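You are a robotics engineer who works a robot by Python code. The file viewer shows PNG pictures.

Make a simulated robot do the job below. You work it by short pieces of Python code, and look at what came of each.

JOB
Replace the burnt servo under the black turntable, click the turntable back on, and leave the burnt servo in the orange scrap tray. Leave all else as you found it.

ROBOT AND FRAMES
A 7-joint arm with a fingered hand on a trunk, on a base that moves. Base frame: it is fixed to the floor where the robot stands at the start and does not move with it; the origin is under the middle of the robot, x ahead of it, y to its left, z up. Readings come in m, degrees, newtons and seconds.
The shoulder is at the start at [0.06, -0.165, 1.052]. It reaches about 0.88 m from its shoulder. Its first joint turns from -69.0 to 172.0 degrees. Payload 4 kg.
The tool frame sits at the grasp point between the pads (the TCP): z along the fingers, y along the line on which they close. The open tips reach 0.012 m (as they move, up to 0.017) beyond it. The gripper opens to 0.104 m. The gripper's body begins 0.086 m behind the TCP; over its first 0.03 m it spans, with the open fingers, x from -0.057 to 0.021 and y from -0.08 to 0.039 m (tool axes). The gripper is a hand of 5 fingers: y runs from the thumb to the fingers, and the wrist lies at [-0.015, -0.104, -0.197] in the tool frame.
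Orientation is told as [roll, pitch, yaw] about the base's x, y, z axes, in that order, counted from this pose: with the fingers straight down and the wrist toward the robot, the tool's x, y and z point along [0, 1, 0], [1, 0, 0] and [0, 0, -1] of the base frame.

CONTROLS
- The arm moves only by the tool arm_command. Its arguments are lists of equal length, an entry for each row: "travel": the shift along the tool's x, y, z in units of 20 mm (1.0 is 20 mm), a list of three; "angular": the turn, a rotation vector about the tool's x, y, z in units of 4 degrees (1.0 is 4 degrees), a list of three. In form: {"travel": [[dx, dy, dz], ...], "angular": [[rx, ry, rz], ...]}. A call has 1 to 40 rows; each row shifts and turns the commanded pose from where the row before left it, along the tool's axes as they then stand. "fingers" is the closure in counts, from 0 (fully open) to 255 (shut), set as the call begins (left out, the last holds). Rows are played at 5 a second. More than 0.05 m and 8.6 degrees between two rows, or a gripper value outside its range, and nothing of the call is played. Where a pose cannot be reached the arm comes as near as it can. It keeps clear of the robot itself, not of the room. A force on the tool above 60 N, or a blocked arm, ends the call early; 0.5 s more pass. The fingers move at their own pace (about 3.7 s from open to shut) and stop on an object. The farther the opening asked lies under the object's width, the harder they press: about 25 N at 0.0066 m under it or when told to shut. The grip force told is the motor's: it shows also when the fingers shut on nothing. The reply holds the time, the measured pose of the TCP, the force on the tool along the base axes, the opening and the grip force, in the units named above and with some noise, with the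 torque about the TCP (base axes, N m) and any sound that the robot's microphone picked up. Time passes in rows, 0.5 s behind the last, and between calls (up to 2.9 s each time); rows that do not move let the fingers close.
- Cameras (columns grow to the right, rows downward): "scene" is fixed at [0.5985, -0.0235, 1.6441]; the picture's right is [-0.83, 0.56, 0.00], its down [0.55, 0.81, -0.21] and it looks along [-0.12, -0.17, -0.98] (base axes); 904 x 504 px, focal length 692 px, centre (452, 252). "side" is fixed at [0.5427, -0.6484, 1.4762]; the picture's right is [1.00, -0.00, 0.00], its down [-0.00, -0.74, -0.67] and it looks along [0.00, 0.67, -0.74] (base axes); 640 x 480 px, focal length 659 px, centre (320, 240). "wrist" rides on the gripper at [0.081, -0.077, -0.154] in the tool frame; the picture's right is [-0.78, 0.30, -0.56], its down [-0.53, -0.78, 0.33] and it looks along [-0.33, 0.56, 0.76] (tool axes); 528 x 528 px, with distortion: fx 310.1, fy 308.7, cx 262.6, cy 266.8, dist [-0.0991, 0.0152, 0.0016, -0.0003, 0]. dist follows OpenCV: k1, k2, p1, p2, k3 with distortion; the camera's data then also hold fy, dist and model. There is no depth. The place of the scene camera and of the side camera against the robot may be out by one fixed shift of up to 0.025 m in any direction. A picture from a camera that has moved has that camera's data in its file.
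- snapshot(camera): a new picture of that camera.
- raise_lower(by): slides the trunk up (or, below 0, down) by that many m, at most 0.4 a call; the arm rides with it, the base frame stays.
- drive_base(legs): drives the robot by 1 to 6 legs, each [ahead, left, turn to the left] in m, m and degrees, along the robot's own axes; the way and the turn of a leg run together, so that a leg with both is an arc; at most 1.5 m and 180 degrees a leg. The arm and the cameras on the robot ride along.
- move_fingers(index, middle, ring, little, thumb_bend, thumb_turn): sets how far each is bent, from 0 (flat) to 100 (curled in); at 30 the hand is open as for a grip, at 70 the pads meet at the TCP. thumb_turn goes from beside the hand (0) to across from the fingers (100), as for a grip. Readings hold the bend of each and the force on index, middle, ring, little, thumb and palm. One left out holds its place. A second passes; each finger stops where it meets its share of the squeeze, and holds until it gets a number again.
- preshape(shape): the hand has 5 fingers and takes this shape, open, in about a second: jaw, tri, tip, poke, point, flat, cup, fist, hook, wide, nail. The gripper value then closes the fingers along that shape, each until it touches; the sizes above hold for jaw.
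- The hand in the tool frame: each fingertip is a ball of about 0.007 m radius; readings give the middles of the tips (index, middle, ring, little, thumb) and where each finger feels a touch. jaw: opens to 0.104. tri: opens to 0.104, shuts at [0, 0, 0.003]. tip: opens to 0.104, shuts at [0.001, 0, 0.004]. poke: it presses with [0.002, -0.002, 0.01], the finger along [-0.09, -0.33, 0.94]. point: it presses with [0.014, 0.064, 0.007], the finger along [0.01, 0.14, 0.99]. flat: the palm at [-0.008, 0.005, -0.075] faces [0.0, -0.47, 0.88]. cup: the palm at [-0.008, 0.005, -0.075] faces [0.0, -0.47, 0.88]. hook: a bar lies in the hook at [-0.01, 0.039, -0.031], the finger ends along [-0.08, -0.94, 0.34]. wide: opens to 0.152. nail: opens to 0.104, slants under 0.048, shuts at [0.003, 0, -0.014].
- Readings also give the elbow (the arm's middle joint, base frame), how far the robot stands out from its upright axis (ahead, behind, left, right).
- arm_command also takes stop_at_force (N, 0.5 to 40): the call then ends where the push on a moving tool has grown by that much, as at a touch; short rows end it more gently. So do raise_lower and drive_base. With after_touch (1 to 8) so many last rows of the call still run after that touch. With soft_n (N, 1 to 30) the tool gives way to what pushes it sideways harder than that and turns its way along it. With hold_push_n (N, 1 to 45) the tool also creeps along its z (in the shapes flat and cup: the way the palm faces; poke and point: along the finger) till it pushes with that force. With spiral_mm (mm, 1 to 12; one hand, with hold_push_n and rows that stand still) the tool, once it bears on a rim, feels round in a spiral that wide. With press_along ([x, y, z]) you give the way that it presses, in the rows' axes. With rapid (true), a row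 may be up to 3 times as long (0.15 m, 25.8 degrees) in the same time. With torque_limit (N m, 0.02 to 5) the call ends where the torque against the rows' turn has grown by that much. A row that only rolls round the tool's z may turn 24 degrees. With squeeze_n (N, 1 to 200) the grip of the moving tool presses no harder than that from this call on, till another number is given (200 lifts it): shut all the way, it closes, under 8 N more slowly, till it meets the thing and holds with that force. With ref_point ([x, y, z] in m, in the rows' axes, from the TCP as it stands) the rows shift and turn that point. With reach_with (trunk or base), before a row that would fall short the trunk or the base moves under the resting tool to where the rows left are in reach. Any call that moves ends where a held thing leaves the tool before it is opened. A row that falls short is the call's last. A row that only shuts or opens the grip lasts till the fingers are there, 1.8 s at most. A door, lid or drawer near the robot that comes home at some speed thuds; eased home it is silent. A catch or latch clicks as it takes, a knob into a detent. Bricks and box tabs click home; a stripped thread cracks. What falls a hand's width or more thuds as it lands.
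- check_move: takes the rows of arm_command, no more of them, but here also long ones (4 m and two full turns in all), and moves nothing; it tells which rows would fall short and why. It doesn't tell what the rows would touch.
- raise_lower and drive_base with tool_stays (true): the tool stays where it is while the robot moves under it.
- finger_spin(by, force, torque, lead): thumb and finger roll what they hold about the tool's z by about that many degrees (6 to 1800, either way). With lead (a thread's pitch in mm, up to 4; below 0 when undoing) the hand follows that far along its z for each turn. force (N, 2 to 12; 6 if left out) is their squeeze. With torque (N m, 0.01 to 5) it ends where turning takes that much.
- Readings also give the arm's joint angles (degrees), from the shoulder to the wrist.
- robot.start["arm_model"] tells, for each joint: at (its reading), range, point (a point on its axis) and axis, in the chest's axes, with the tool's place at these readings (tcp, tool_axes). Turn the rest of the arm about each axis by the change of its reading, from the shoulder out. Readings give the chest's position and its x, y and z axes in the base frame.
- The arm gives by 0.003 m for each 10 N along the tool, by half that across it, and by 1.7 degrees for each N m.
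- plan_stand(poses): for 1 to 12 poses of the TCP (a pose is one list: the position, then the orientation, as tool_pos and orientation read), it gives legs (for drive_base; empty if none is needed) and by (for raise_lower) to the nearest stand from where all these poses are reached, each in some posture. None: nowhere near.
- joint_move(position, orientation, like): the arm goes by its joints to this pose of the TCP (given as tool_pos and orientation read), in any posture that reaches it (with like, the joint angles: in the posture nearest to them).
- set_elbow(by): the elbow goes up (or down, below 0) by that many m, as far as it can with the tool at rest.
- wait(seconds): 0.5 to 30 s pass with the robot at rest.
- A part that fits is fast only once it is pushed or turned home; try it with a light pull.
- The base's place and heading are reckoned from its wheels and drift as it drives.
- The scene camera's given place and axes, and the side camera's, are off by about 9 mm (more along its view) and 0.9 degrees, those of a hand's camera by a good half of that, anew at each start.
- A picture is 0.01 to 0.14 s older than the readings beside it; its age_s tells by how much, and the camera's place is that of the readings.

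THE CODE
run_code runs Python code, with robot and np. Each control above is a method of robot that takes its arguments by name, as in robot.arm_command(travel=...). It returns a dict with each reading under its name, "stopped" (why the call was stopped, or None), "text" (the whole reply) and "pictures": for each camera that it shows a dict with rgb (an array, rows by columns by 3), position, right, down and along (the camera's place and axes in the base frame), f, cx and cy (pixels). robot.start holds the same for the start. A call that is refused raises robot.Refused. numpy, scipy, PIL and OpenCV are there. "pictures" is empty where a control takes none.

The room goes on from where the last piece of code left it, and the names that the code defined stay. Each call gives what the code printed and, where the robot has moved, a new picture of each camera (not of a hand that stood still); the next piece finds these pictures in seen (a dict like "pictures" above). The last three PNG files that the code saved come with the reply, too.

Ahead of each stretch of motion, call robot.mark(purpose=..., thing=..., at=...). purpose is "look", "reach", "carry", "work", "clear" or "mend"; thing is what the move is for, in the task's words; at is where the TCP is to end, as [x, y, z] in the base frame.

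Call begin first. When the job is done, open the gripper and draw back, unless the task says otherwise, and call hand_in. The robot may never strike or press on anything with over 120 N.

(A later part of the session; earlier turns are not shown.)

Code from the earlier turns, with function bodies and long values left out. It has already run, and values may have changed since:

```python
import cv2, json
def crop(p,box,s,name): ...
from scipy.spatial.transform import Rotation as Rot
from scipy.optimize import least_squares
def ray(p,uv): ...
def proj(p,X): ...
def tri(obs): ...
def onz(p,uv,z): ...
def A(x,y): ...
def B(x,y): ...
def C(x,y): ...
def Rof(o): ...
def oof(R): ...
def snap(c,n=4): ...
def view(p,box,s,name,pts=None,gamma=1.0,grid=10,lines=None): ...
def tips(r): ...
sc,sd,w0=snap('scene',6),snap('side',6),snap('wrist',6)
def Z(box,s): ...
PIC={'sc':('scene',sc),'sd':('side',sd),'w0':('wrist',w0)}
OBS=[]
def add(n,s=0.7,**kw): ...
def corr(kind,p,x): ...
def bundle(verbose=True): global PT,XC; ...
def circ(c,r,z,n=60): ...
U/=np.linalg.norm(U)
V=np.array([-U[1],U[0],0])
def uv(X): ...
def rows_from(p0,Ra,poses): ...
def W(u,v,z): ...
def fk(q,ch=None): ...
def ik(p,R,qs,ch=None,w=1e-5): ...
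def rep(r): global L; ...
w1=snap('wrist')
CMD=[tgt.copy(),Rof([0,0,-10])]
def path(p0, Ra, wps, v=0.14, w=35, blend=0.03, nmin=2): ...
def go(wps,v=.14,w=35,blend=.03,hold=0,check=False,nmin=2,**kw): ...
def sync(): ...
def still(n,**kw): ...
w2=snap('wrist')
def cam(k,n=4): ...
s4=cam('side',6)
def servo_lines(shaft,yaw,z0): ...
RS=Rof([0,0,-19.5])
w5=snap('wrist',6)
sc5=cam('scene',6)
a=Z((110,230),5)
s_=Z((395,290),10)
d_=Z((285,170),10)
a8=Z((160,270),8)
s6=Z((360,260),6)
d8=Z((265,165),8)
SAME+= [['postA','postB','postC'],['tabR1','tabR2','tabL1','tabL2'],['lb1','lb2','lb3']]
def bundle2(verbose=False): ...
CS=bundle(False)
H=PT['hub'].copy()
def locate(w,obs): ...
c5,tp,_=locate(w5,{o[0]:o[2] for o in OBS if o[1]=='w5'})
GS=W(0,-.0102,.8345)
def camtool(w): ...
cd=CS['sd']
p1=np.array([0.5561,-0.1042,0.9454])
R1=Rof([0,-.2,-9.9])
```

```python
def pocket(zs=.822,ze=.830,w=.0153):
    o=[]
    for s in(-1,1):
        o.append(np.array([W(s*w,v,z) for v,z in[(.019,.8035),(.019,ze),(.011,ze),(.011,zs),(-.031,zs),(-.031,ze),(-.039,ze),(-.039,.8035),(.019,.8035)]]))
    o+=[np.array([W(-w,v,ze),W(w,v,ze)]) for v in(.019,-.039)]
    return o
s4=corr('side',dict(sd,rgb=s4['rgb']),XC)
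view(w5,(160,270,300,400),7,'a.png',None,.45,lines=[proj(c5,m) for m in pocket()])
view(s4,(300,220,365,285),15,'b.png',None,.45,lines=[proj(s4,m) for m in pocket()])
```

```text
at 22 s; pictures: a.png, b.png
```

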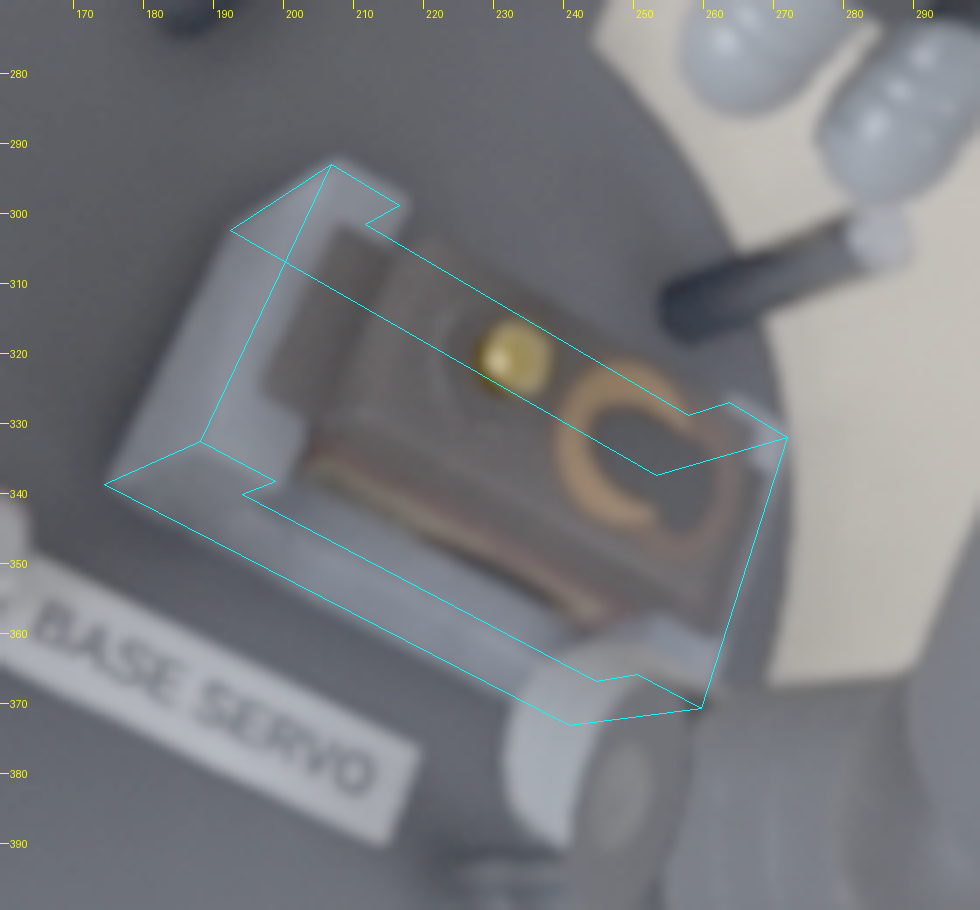

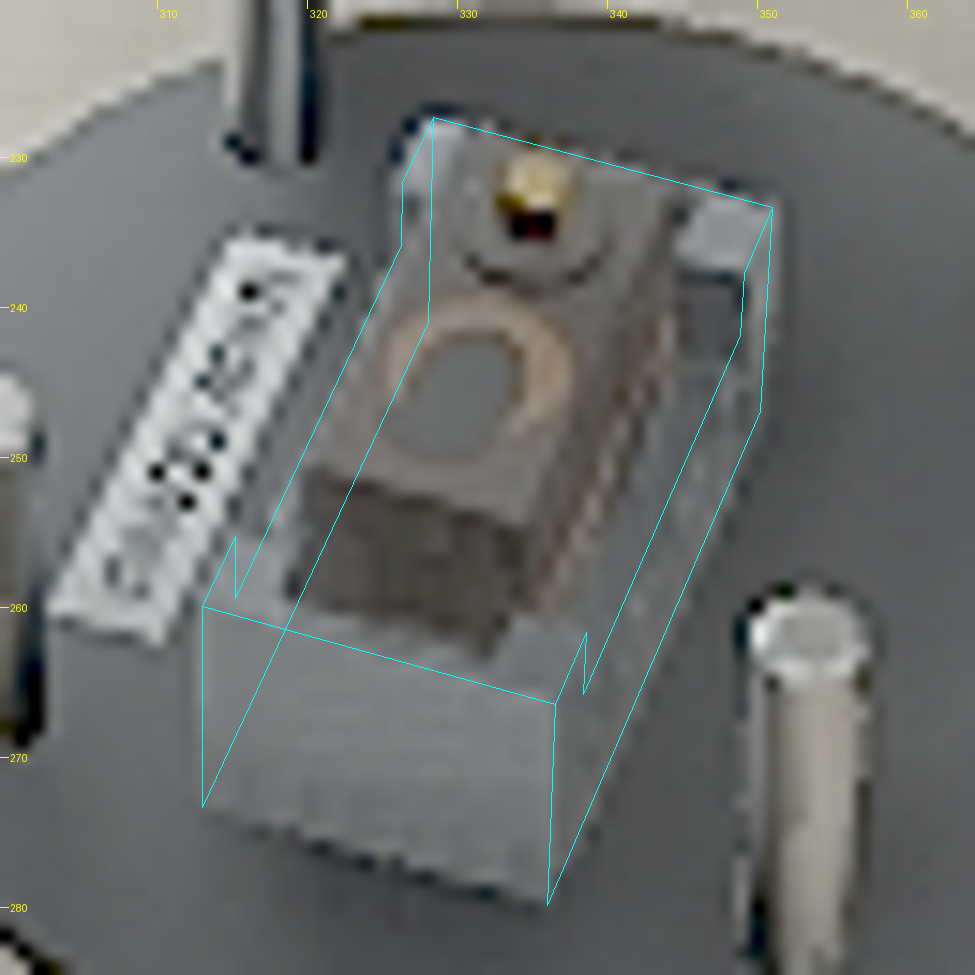

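```python
CMD[0]=np.array([.5564,-.1070,.8676])
GS=W(0,-.0101,.836)
robot.mark(purpose='reach',thing='burnt servo',at=GS.tolist())
go([(GS+[0,0,.018],RS),(GS,RS)],v=.04,fingers=165,hold=1)
w6=snap('wrist');c6=corr('wrist',w6,XC);print(camtool(w6)[0])
view(w6,(130,210,360,460),4,'a.png',proj(c6,np.r_[np.array(list(PT.values())),tips(L)]),.45,lines=[proj(c6,m) for m in servo_lines(H,-109.5,.802)])
```

```text
t: 23.7 | tool_pos: [0.5599, -0.1068, 0.8364] | orientation: [-0.1, 0.1, -19.5] | ft_force: [-0.2, 0.2, -1.2] | torque: [0.0, -0.01, 0.0] | gripper_width: 0.037 | finger_force: 0.0 | shape: tri | bend: [56.0, 56.0, 95.0, 96.0, 55.0, 100.0] | finger forces: [0.0, 0.0, 0.0, 0.1, 0.0, 0.0] | fingertips: [[0.0083, 0.025, 0.0041], [-0.0088, 0.0241, 0.0041], [-0.025, -0.0074, -0.055], [-0.0359, -0.0083, -0.0619], [0.0004, -0.0258, 0.003]] | q [90.8, 41.9, -93.9, 112.1, 52.1, -87.2, 91.8] | chest [0.0027, -0.002, 1.0514] | stopped None
   >> ["joints allow a turn about the tool's z of: [100.0, -230.0]"]
   rows 7 err mm [ 1.9 -0.4  0.4]
[ 0.5594 -0.107   0.8376]
at 24 s; pictures: scene, wrist, side, a.png
```

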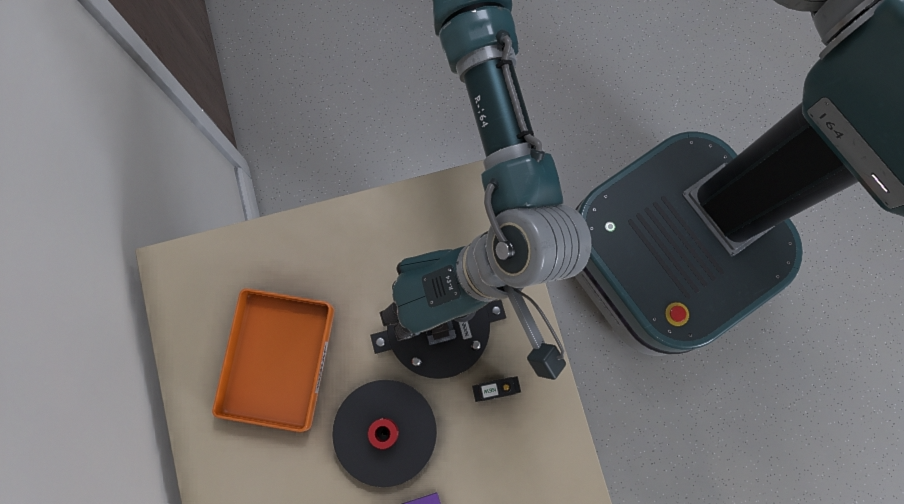

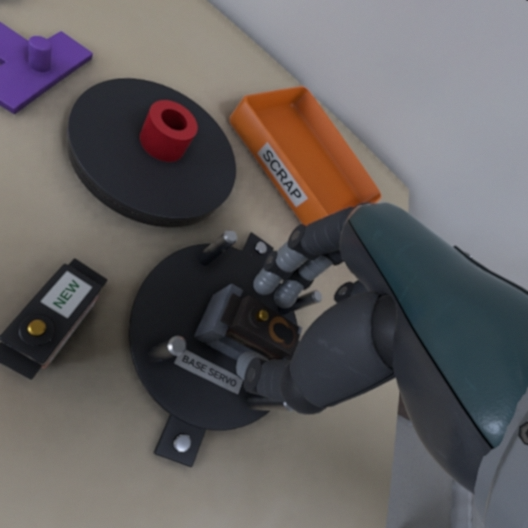

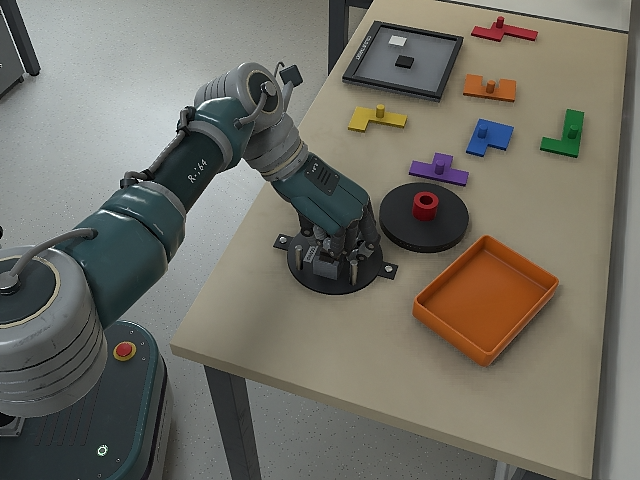

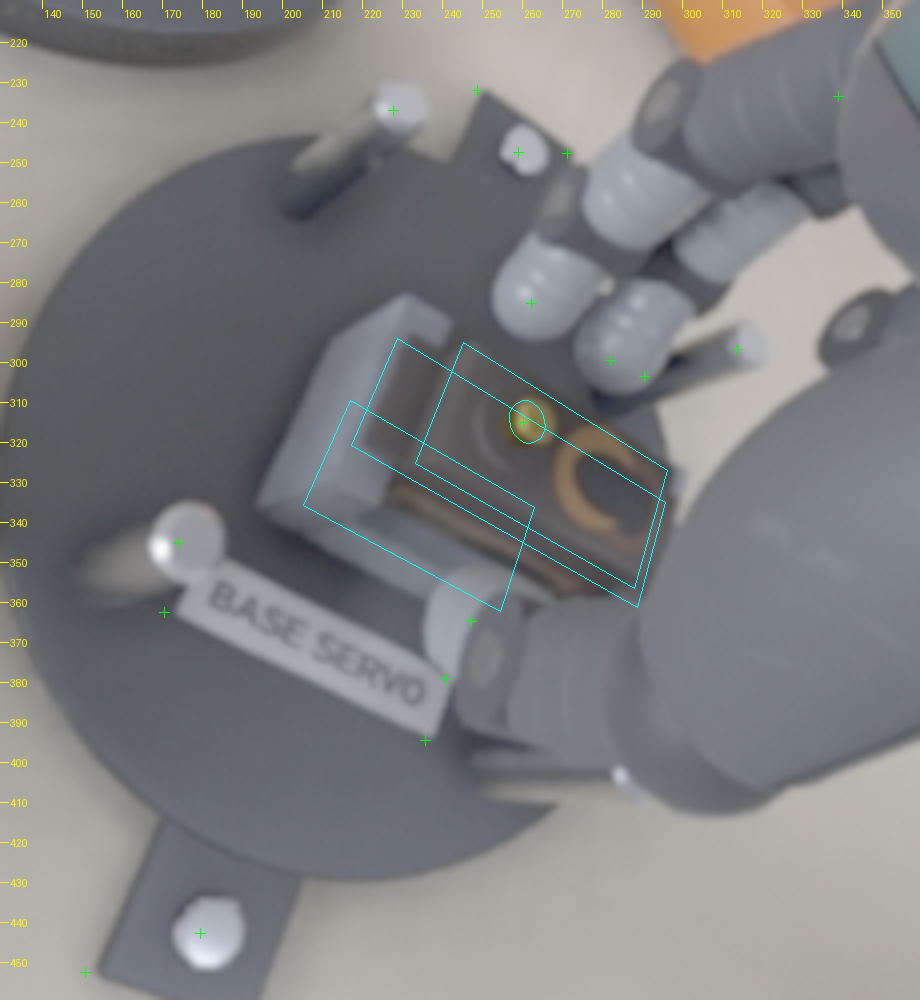

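```python
from scipy.ndimage import map_coordinates
def ortho(c,X,half,res=.00025,ax=(U,V)):
    g=np.arange(-half,half+1e-9,res);gx,gy=np.meshgrid(g,g)
    P=X+gx.reshape(-1,1)*ax[0]+gy.reshape(-1,1)*ax[1];q=proj(c,P)
    gray=(c['rgb'].astype(float).mean(2)/255)**.6
    return map_coordinates(gray,[q[:,1],q[:,0]],order=1).reshape(gx.shape).astype(np.float32)
REF=c5
def auto(w,names=('boltR','boltL','postA','postB','postC','lb1','tabR2','tabR1','tabL1','lb3'),thr=.88):
    c=corr('wrist',w,XC);obs={};sc_={}
    for k in names:
        t=ortho(REF,PT[k],.0055);im=ortho(c,PT[k],.011)
        m=cv2.matchTemplate(im,t,cv2.TM_CCOEFF_NORMED);j,i=np.unravel_index(m.argmax(),m.shape);sc_[k]=round(float(m.max()),2)
        if m.max()<thr or min(i,j)==0 or max(i,j)==len(m)-1: continue
        sub=lambda a,b,c_:.5*(a-c_)/(a-2*b+c_)
        di=i+sub(*m[j,i-1:i+2])-(len(m)-1)/2;dj=j+sub(*m[j-1:j+2,i])-(len(m)-1)/2
        obs[k]=proj(c,PT[k]+(di*U+dj*V)*.00025)
    print(sc_)
    return locate(w,obs)
c6,tp6,R6=auto(w6);print(uv(tp6),oof(R6))
```

```text
{'boltR': 0.98, 'boltL': 0.99, 'postA': 0.94, 'postB': 0.94, 'postC': 0.92, 'lb1': 0.97, 'tabR2': 1.0, 'tabR1': 1.0, 'tabL1': 1.0, 'lb3': 0.99}
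locate shift [-0.2  0.7 -1.9] res [-0.   0.2  0.1 -0.1 -0.  -0.1  0.   0.2 -0.5 -0.  -0.3 -0.1  0.2 -0.1 -0.2  0.1  0.3 -0.1  0.3 -0. ] tcp [ 0.5593 -0.1064  0.8357]
[ 0.0012 -0.0097  0.8357] [  0.0344   0.0206 -19.4457]
at 24 s; pictures: none, as the robot has not moved
```

```python
CMD[0]=GS+.0013*U
go([(GS,RS)],v=.04,fingers=255,hold=5)
Lg2=L;w7=snap('wrist',6);c7,tp7,R7=auto(w7);print(uv(tp7),oof(R7))
view(w7,(180,250,330,400),7,'a.png',None,.45,lines=[proj(c7,m) for m in servo_lines(H,-109.5,.802)])
```

```text
t: 26.5 | tool_pos: [0.5594, -0.1066, 0.8364] | orientation: [-0.1, 0.1, -19.5] | ft_force: [2.2, -0.3, 1.0] | mean force: [1.48, 0.03, -0.2] | torque: [0.0, -0.06, 0.05] | gripper_width: 0.0139 | finger_force: 24.7 | shape: tri | bend: [66.0, 66.0, 100.0, 100.0, 62.0, 100.0] | finger forces: [12.4, 11.6, 0.0, 0.0, 22.5, 0.0] | fingertips: [[0.0078, 0.0134, 0.0041], [-0.0114, 0.0132, 0.0036], [-0.025, -0.0043, -0.065], [-0.0372, -0.0069, -0.0701], [0.0005, -0.0157, 0.0026]] | touch: [[0.008, 0.0088, 0.0034], [-0.0096, 0.008, 0.0036], -, -, [0.0004, -0.0121, 0.0015]] | q [90.8, 42.0, -93.9, 112.4, 52.0, -87.3, 91.9] | chest [0.0031, -0.002, 1.0514] | stopped None
   >> ['mean force: [1.48, 0.03, -0.2]', 'touch: [[0.008, 0.0088, 0.0034], [-0.0096, 0.008, 0.0036], -, -, [0.0004, -0.0121, 0.0015]]', "joints allow a turn about the tool's z of: [100.0, -230.0]"]
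   rows 8 err mm [ 1.4 -0.2  0.4]
{'boltR': 0.99, 'boltL': 0.99, 'postA': 0.93, 'postB': 0.85, 'postC': 0.89, 'lb1': 0.96, 'tabR2': 1.0, 'tabR1': 1.0, 'tabL1': 1.0, 'lb3': 1.0}
locate shift [ 0.2  0.8 -2. ] res [ 0.1  0.2  0.2 -0.4  0.1 -0.  -1.5 -0.5 -0.   0.2  0.3  0.   0.   0.2  0.3 -0.1  0.2  0.1] tcp [ 0.5587 -0.1061  0.8355]
[ 0.0005 -0.0096  0.8355] [  0.0467  -0.0749 -19.4051]
at 27 s; pictures: scene, wrist, side, a.png
```

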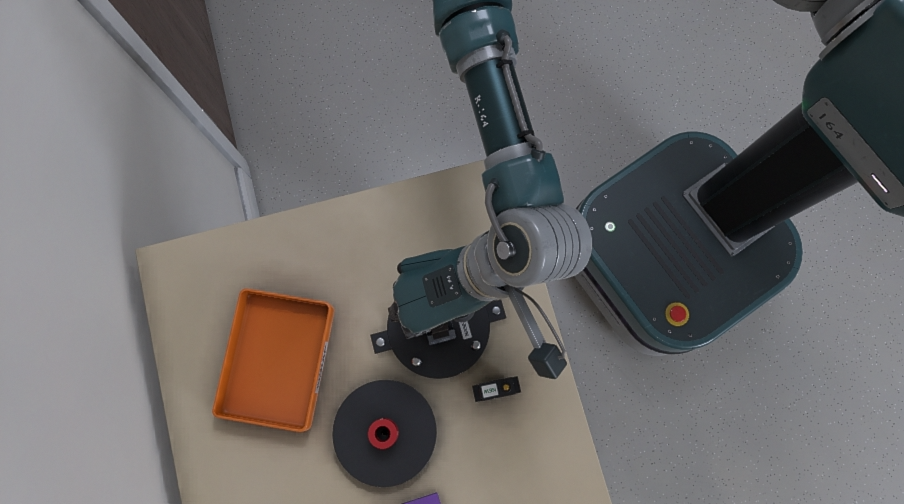

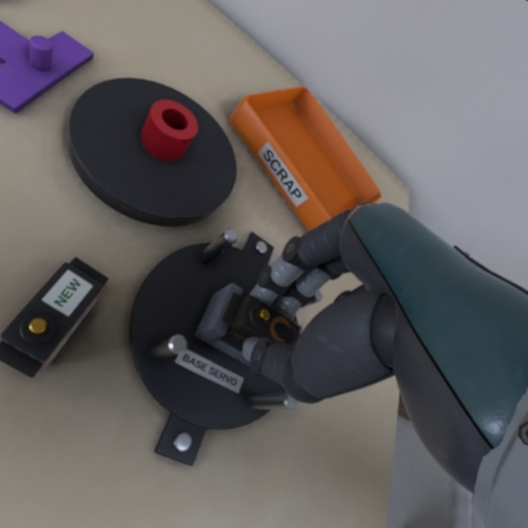

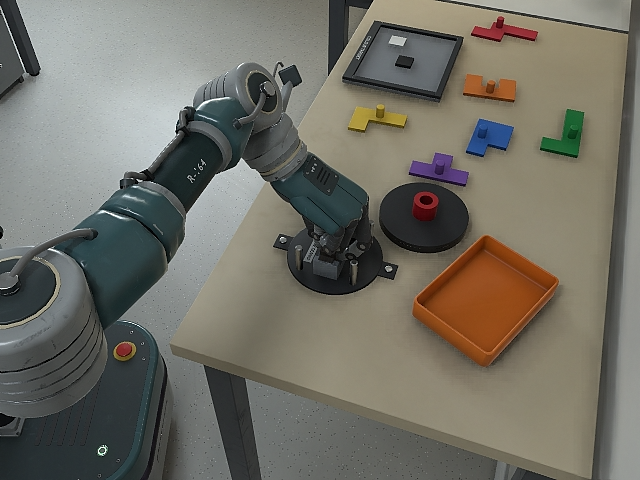

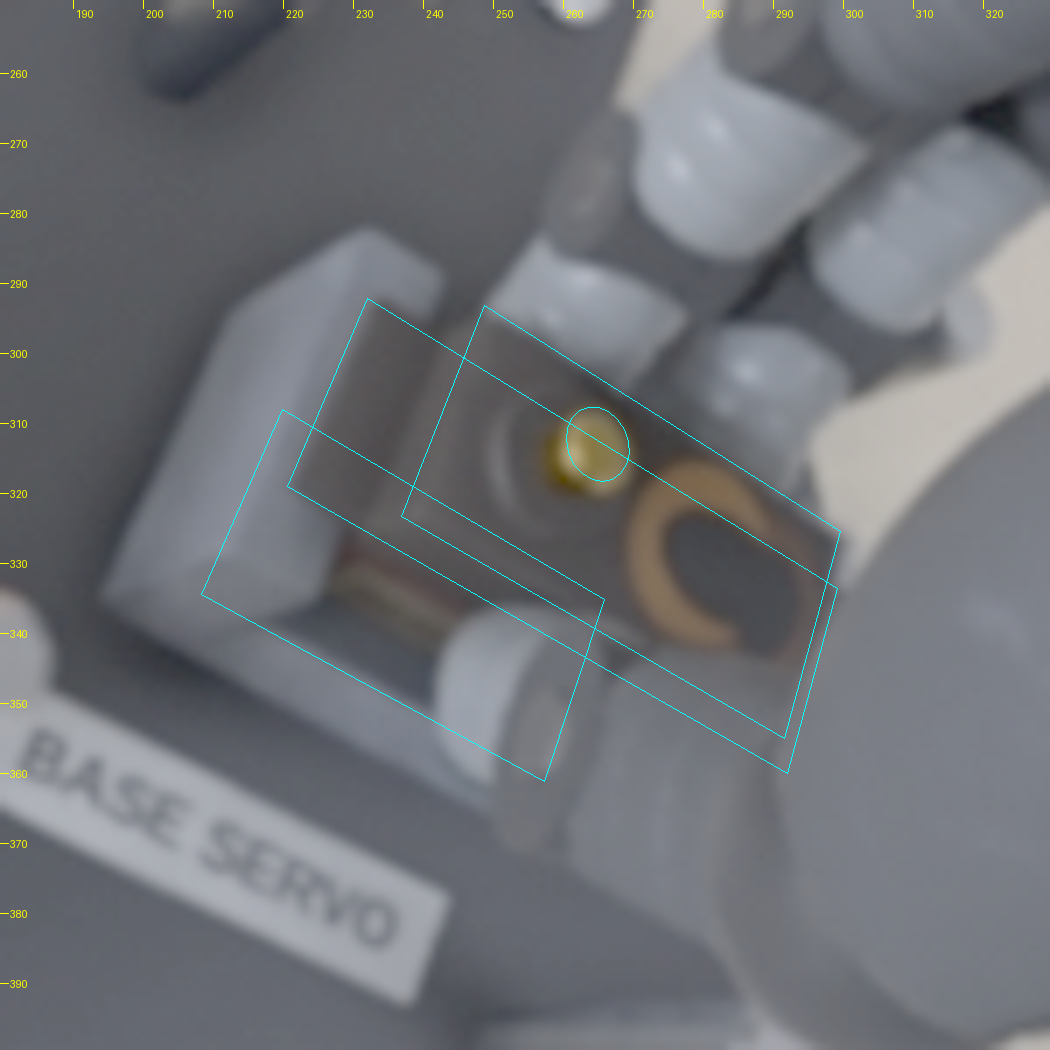

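```python
sg2=snap('side');cg2=snap('scene')
robot.mark(purpose='work',thing='burnt servo',at=(GS+[0,0,.04]).tolist())
go([(GS+[0,0,.04],RS)],v=.025,stop_at_force=30,hold=2)
w8=snap('wrist',6);c8,tp8,R8=auto(w8);print(uv(tp8),oof(R8));L8=L;s8=snap('side',6)
view(w8,(160,250,330,400),6,'a.png',None,.45)
view(s8,(285,190,385,295),9,'b.png',None,.45)
```

```text
t: 29.3 | tool_pos: [0.5578, -0.1056, 0.8756] | orientation: [-0.1, 0.1, -19.5] | ft_force: [0.8, -0.5, -1.1] | mean force: [-0.5, 0.04, -0.62] | torque: [0.03, 0.03, 0.02] | gripper_width: 0.0138 | finger_force: 24.6 | shape: tri | bend: [66.0, 66.0, 100.0, 100.0, 62.0, 100.0] | finger forces: [12.2, 11.6, 0.1, 0.0, 23.9, 0.0] | fingertips: [[0.0078, 0.0134, 0.0041], [-0.0114, 0.0132, 0.0036], [-0.0254, -0.0043, -0.0648], [-0.0375, -0.0043, -0.0699], [-0.0004, -0.0165, 0.002]] | touch: [[0.0088, 0.0091, 0.0038], [-0.011, 0.0086, 0.0036], -, -, [-0.001, -0.0111, 0.0021]] | q [95.8, 42.0, -92.2, 112.2, 57.5, -89.8, 89.8] | chest [0.0032, -0.0028, 1.0473] | stopped None
   >> ['mean force: [-0.5, 0.04, -0.62]', 'touch: [[0.0088, 0.0091, 0.0038], [-0.011, 0.0086, 0.0036], -, -, [-0.001, -0.0111, 0.0021]]', "joints allow a turn about the tool's z of: [120.0, -230.0]"]
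   rows 13 err mm [-0.2  0.8 -0.4]
{'boltR': 0.99, 'boltL': 0.99, 'postA': 0.98, 'postB': 0.97, 'postC': 0.62, 'lb1': 0.98, 'tabR2': 1.0, 'tabR1': 1.0, 'tabL1': 1.0, 'lb3': 1.0}
locate shift [ 0.7  0.4 -0.8] res [-0.2 -0.1  0.  -0.2 -0.2  0.5  0.3  0.2  0.2 -0.3 -0.  -0.1 -0.1 -0.  -0.1 -0.1  0.  -0.1] tcp [ 0.5583 -0.1066  0.8765]
[ 0.0003 -0.0102  0.8765] [  0.0161   0.0909 -19.5508]
at 29 s; pictures: scene, wrist, side, a.png, b.png
```

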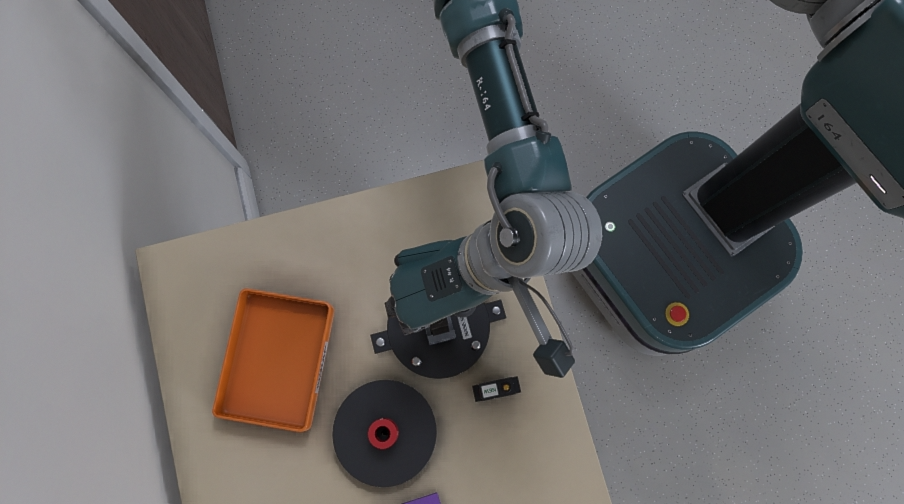

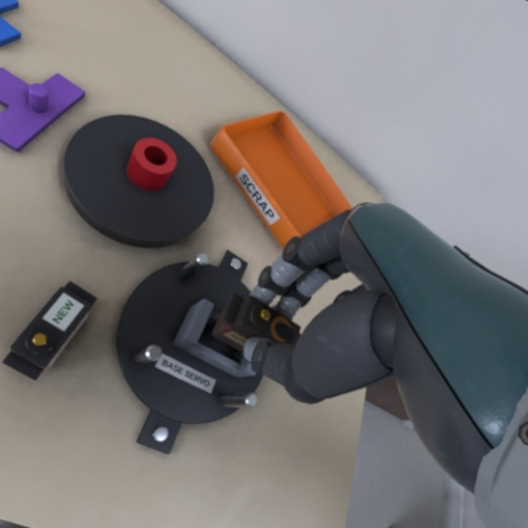

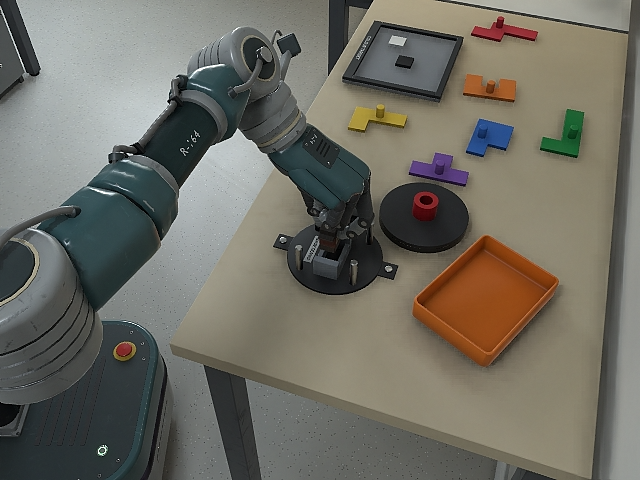

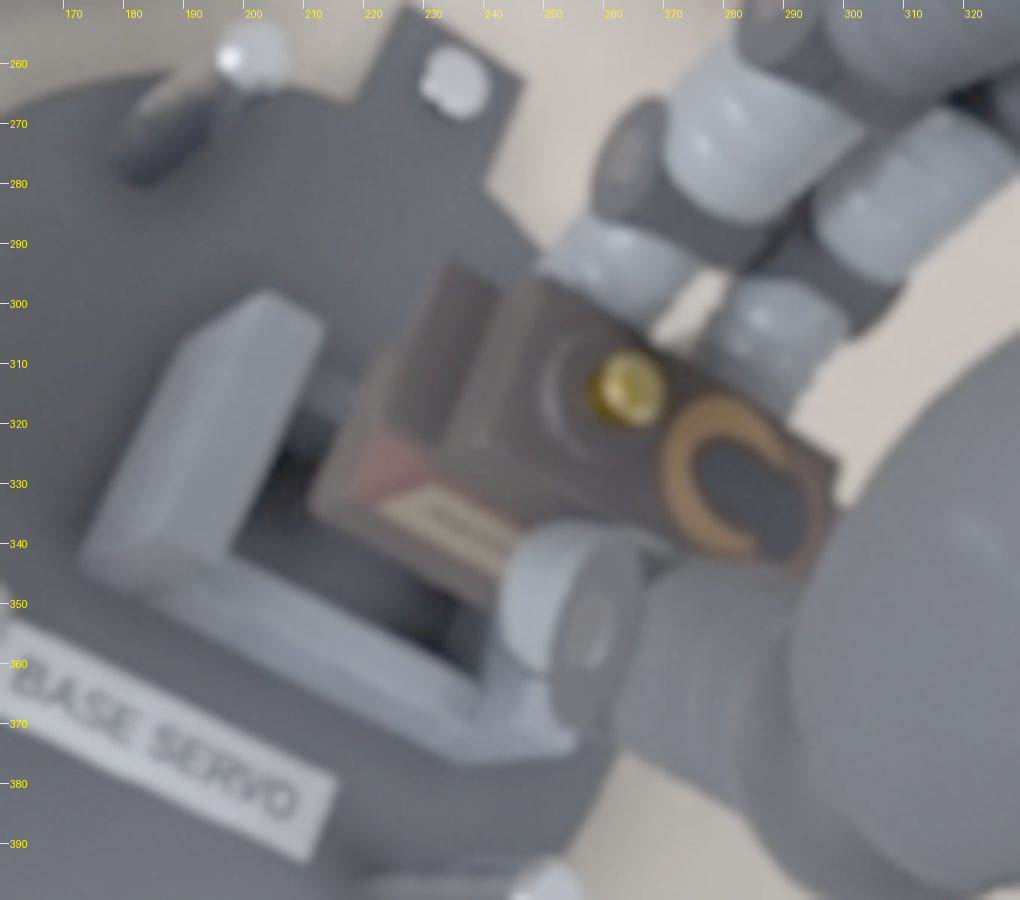

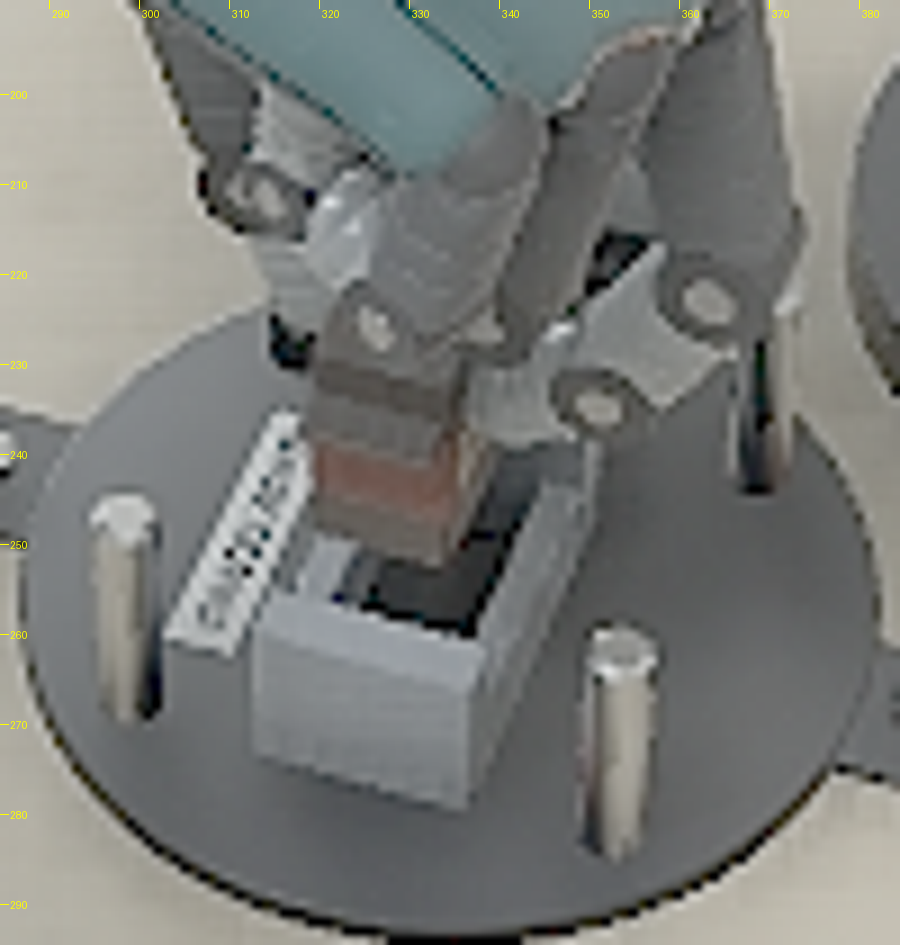

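```python
TR=np.array([.737,-.170,.835]);RT=Rof([0,0,25])
wp=[(np.r_[GS[:2],.905],RS),(np.r_[TR[:2],.900],RT),(np.r_[TR[:2],.847],RT)]
ps=path(CMD[0],CMD[1],wp,.14,40,.02);tr,an=rows_from(CMD[0],CMD[1],ps+[(TR-[0,0,.005],RT)])
t=robot.check_move(travel=tr,angular=an)['text'];print(t)
if t.startswith('every'):
    robot.mark(purpose='carry',thing='burnt servo',at=TR.tolist())
    go(wp,v=.14,w=40,blend=.02)
    go([(np.r_[TR[:2],.829],RT)],v=.012,stop_at_force=3)
```

```text
every row is in reach
fingertips at the last pose, as now bent (base frame): [[0.746, -0.158, 0.826], [0.754, -0.175, 0.826], [0.744, -0.195, 0.895], [0.749, -0.206, 0.9], [0.723, -0.178, 0.828]]
t: 32.6 | tool_pos: [0.7369, -0.1695, 0.8465] | orientation: [-0.1, 0.2, 25.1] | ft_force: [0.2, 0.5, -0.5] | torque: [0.0, -0.01, -0.01] | gripper_width: 0.0132 | finger_force: 24.5 | shape: tri | bend: [66.0, 66.0, 100.0, 100.0, 62.0, 100.0] | finger forces: [11.9, 11.3, 0.1, 0.1, 23.1, 0.0] | fingertips: [[0.0067, 0.013, 0.0046], [-0.0114, 0.0132, 0.0036], [-0.0254, -0.0043, -0.0648], [-0.0375, -0.0043, -0.0699], [-0.0004, -0.0165, 0.002]] | touch: [[0.0067, 0.0093, 0.0052], [-0.0101, 0.0075, 0.0043], -, -, [-0.0006, -0.0118, 0.0021]] | q [86.7, 35.4, -84.3, 61.3, 85.0, -55.1, 0.8] | chest [0.0036, -0.0017, 1.0523] | stopped None
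   >> ['touch: [[0.0067, 0.0093, 0.0052], [-0.0101, 0.0075, 0.0043], -, -, [-0.0006, -0.0118, 0.0021]]', "joints allow a turn about the tool's z of: [110.0, -40.0]"]
   rows 14 err mm [-0.1  0.5 -0.5]
t: 34.9 | tool_pos: [0.7381, -0.1697, 0.8353] | orientation: [-0.1, 0.2, 25.1] | ft_force: [-0.1, -0.6, 0.9] | torque: [0.01, 0.03, -0.01] | gripper_width: 0.013 | finger_force: 24.9 | shape: tri | bend: [66.0, 66.0, 100.0, 100.0, 62.0, 100.0] | finger forces: [11.6, 13.3, 0.0, 0.0, 24.9, 0.0] | fingertips: [[0.0072, 0.0122, 0.0038], [-0.0089, 0.0131, 0.0046], [-0.0254, -0.0043, -0.0648], [-0.0375, -0.0043, -0.0699], [-0.0016, -0.0164, 0.0016]] | touch: [[0.0056, 0.0089, 0.0037], [-0.0093, 0.0089, 0.0042], -, -, [-0.0012, -0.0125, 0.0017]] | q [85.5, 35.1, -84.0, 60.7, 84.7, -54.3, 0.3] | chest [0.0034, -0.0017, 1.0523] | stopped stopped in row 9: the force on the tool changed by as much as was asked; the commanded pose now lies on the row's line, as far along as the tool got
   >> ['touch: [[0.0056, 0.0089, 0.0037], [-0.0093, 0.0089, 0.0042], -, -, [-0.0012, -0.0125, 0.0017]]', "joints allow a turn about the tool's z of: [110.0, -40.0]", "stopped in row 9: the force on the tool changed by as much as was asked; the commanded pose now lies on the row's line, as far along as the tool got"]
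   rows 10 err mm [1.1 0.3 6.3]
at 35 s; pictures: scene, wrist, side
```

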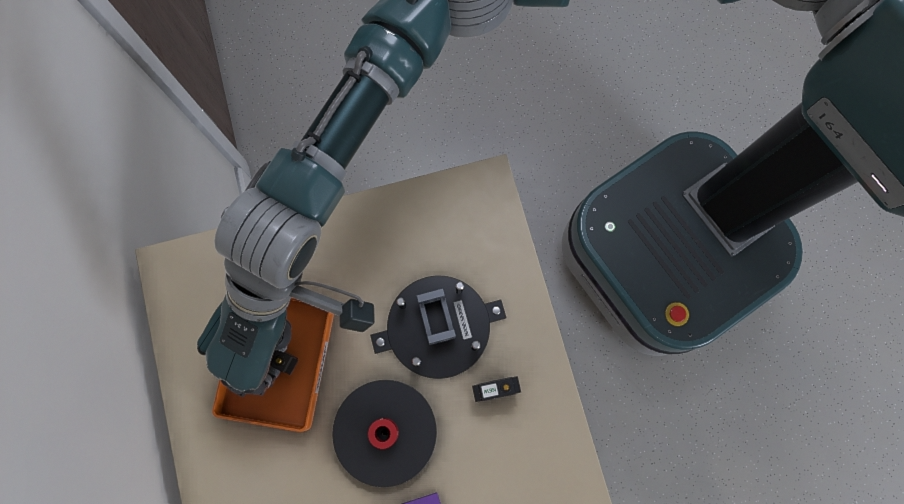

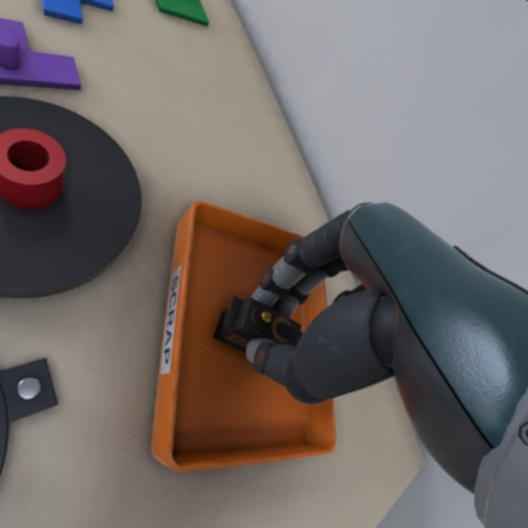

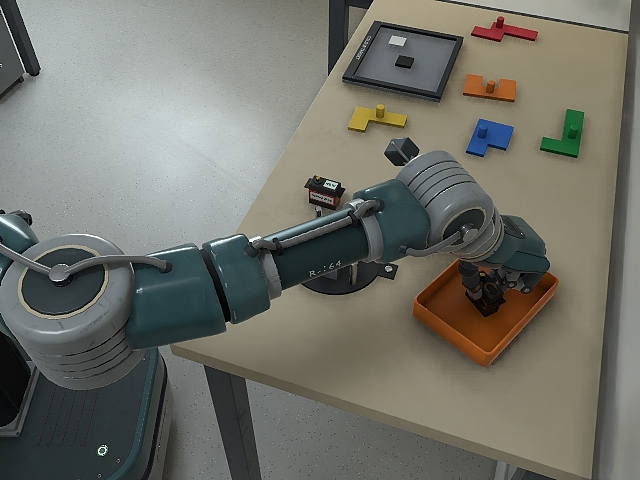

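```python
sc9=cam('scene',6);view(sc9,(395,275,485,365),11,'a.png',None,.45,lines=[proj(sc9,np.array([W(i*.01,-.0101+j*.02,.83) for i,j in((1,1),(1,-1),(-1,-1),(-1,1),(1,1))]))])
F=np.array([PT[k] for k in('f1','f2','f3','f4')]);d=F[0]-F[1]+F[3]-F[2];yn=np.degrees(np.arctan2(d[1],d[0]));print(F.mean(0),yn)
GN=np.r_[F.mean(0)[:2],.833];RN=Rof([0,0,yn+90])
p=CMD[0].copy()
wp=[(np.r_[p[:2],.892],RT),(np.r_[GN[:2],.892],RN),(np.r_[GN[:2],.865],RN)]
ps=path(CMD[0],CMD[1],wp,.15,40,.025);tr,an=rows_from(CMD[0],CMD[1],ps+[(GN,RN)])
t=robot.check_move(travel=tr,angular=an)['text'];print(t)
if t.startswith('every'):
    robot.mark(purpose='clear',thing='burnt servo',at=[*p[:2],.89])
    still(3,fingers=155)
    robot.mark(purpose='reach',thing='new servo',at=GN.tolist())
    go(wp,v=.15,w=40,blend=.025,hold=2)
    w9=snap('wrist',6);c9=corr('wrist',w9,XC)
    view(w9,(150,250,330,400),6,'b.png',proj(c9,np.r_[np.array(list(PT.values())),tips(L)]),.45)
```

```text
[0.5483 0.0022 0.8286] -22.704108590395354
every row is in reach
fingertips at the last pose, as now bent (base frame): [[0.546, 0.016, 0.83], [0.562, 0.01, 0.83], [0.57, -0.012, 0.899], [0.58, -0.017, 0.904], [0.544, -0.014, 0.832]]
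t: 36.6 | tool_pos: [0.7371, -0.1705, 0.8342] | orientation: [-0.1, 0.2, 25.1] | ft_force: [-0.4, 0.4, 0.1] | mean force: [-0.12, 0.17, 0.47] | torque: [0.03, 0.03, 0.02] | gripper_width: 0.0413 | finger_force: 0.1 | shape: tri | bend: [54.0, 54.0, 95.0, 97.0, 53.0, 100.0] | finger forces: [0.1, 0.1, 0.0, 0.1, 0.1, 0.0] | fingertips: [[0.0085, 0.0271, 0.0044], [-0.0097, 0.0268, 0.0035], [-0.0255, -0.0068, -0.0548], [-0.0365, -0.0076, -0.0629], [-0.0007, -0.0282, 0.0029]] | q [85.4, 35.2, -84.0, 60.9, 84.5, -54.2, 0.5] | chest [0.0035, -0.0017, 1.0523] | stopped None
   >> ['mean force: [-0.12, 0.17, 0.47]', "joints allow a turn about the tool's z of: [110.0, -40.0]"]
t: 40.1 | tool_pos: [0.5481, 0.0027, 0.8655] | orientation: [0.3, 0.1, 67.1] | ft_force: [0.6, 0.6, 0.4] | mean force: [-0.11, -0.4, 0.06] | torque: [0.01, 0.02, 0.01] | gripper_width: 0.0413 | finger_force: 0.1 | shape: tri | bend: [54.0, 54.0, 95.0, 96.0, 53.0, 100.0] | finger forces: [0.0, 0.0, 0.0, 0.0, 0.1, 0.1] | fingertips: [[0.0085, 0.0271, 0.0044], [-0.0097, 0.0268, 0.0035], [-0.0255, -0.0068, -0.0548], [-0.0352, -0.0082, -0.0616], [-0.0007, -0.0282, 0.0029]] | q [85.9, 38.4, -81.9, 97.8, 93.2, -59.4, -9.3] | chest [0.0029, -0.003, 1.0494] | stopped None
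   >> ['mean force: [-0.11, -0.4, 0.06]', "joints allow a turn about the tool's z of: [180.0, -150.0]"]
   rows 17 err mm [-0.2  0.5  0.5]
at 40 s; pictures: scene, wrist, side, a.png, b.png
```

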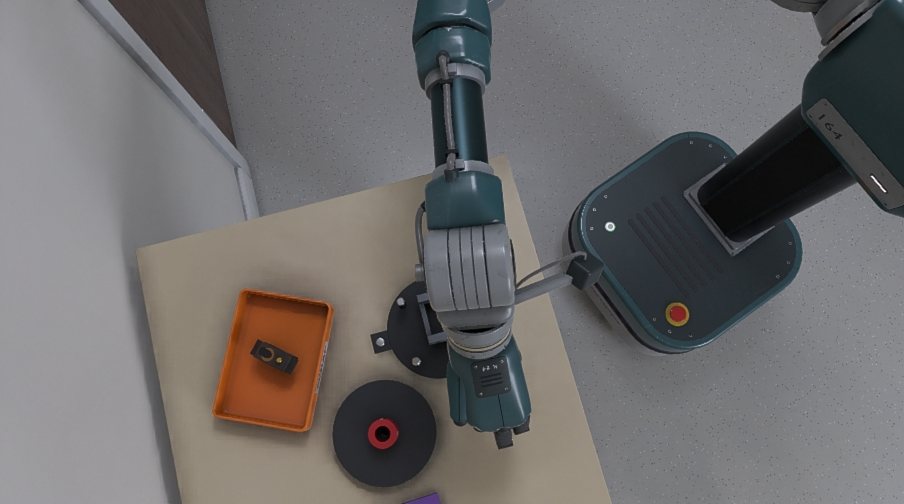

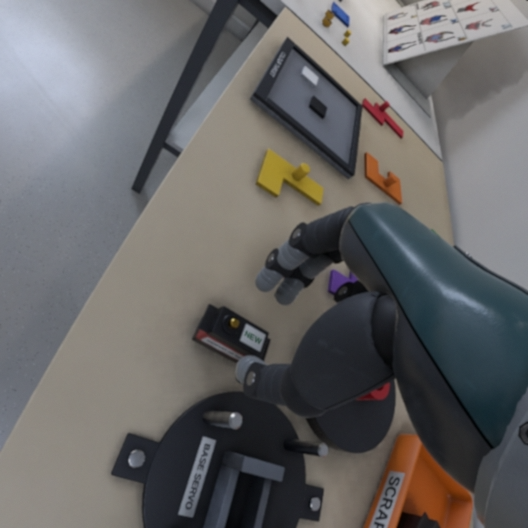

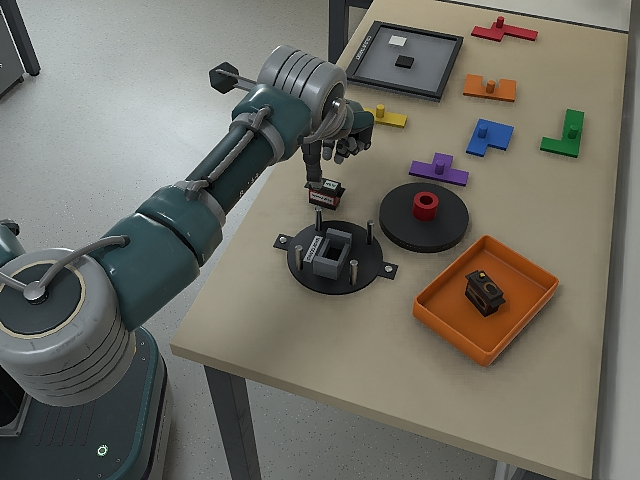

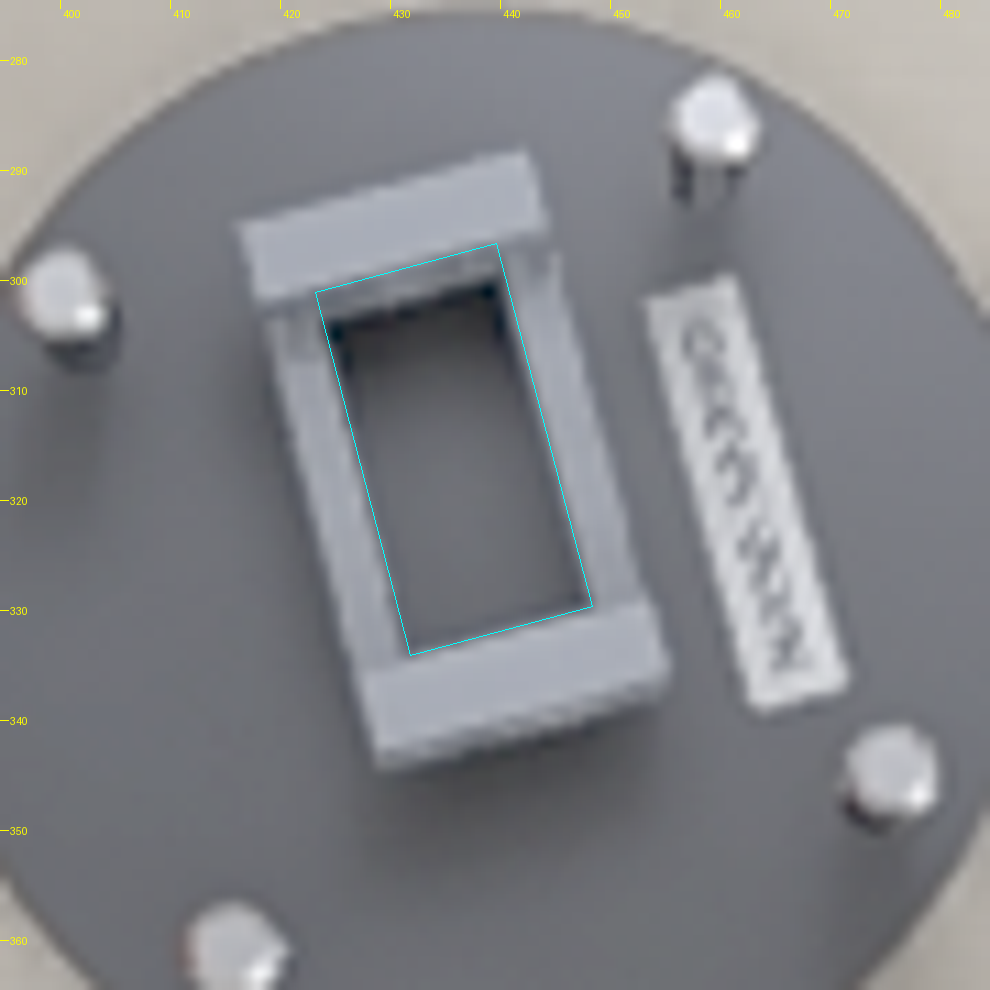

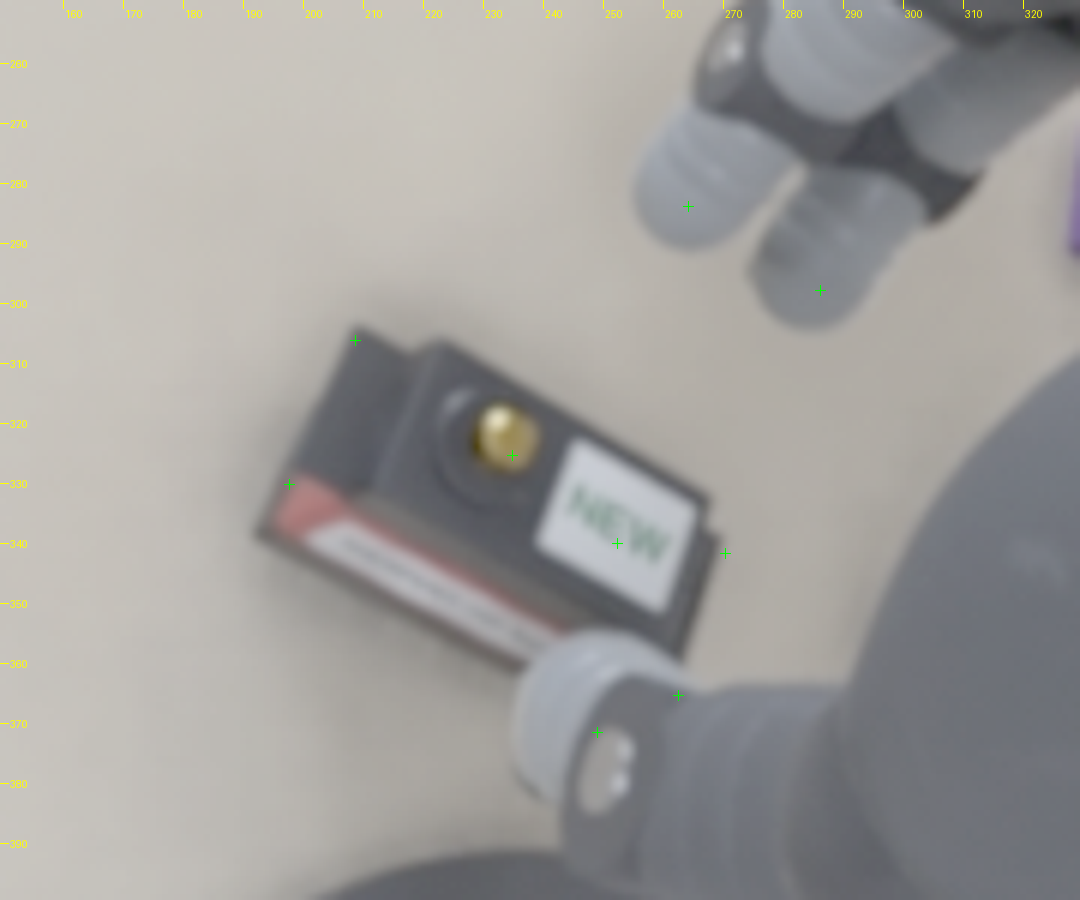

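```python
b=Z((150,250),6)
lab=np.mean([b(*q) for q in[(575,435),(701,506),(661,616),(532,545)]],0)
c9,tp9,R9=locate(w9,dict(shaft=b(509,436),label=lab+[.2,0],f3=b(355,321),f4=b(724,536)))
print(RN.T@(GN-tp9),oof(R9))
c9b,tp9b,R9b=auto(w9);print(RN.T@(GN-tp9b),oof(R9b))
view(w9,(170,290,290,380),9,'b.png',None,.45,lines=[proj(c9,m) for m in servo_lines(GN+RN[:,0]*.0102,yn,.799)])
```

```text
locate shift [ 0.5 -1.9 -0.7] res [ 0.3 -0.1 -0.3 -0.1 -0.1  0.2  0.1  0. ] tcp [0.5487 0.0015 0.8648]
[0.0006 0.0006 0.0318] [ 0.2714 -0.0436 67.2512]
{'boltR': 0.93, 'boltL': 0.97, 'postA': 0.85, 'postB': 0.73, 'postC': 0.0, 'lb1': 0.71, 'tabR2': 0.99, 'tabR1': 0.99, 'tabL1': 1.0, 'lb3': 0.99}
locate shift [-0.2 -1.8  0.2] res [-0.1 -0.1  0.1 -0.1  0.4 -0.5  0.   0.5 -0.2 -0.1 -0.2  0.3] tcp [0.5479 0.0015 0.8657]
[-0.0002  0.0008  0.0327] [ 0.2843 -0.0416 67.2548]
at 40 s; pictures: b.png
```

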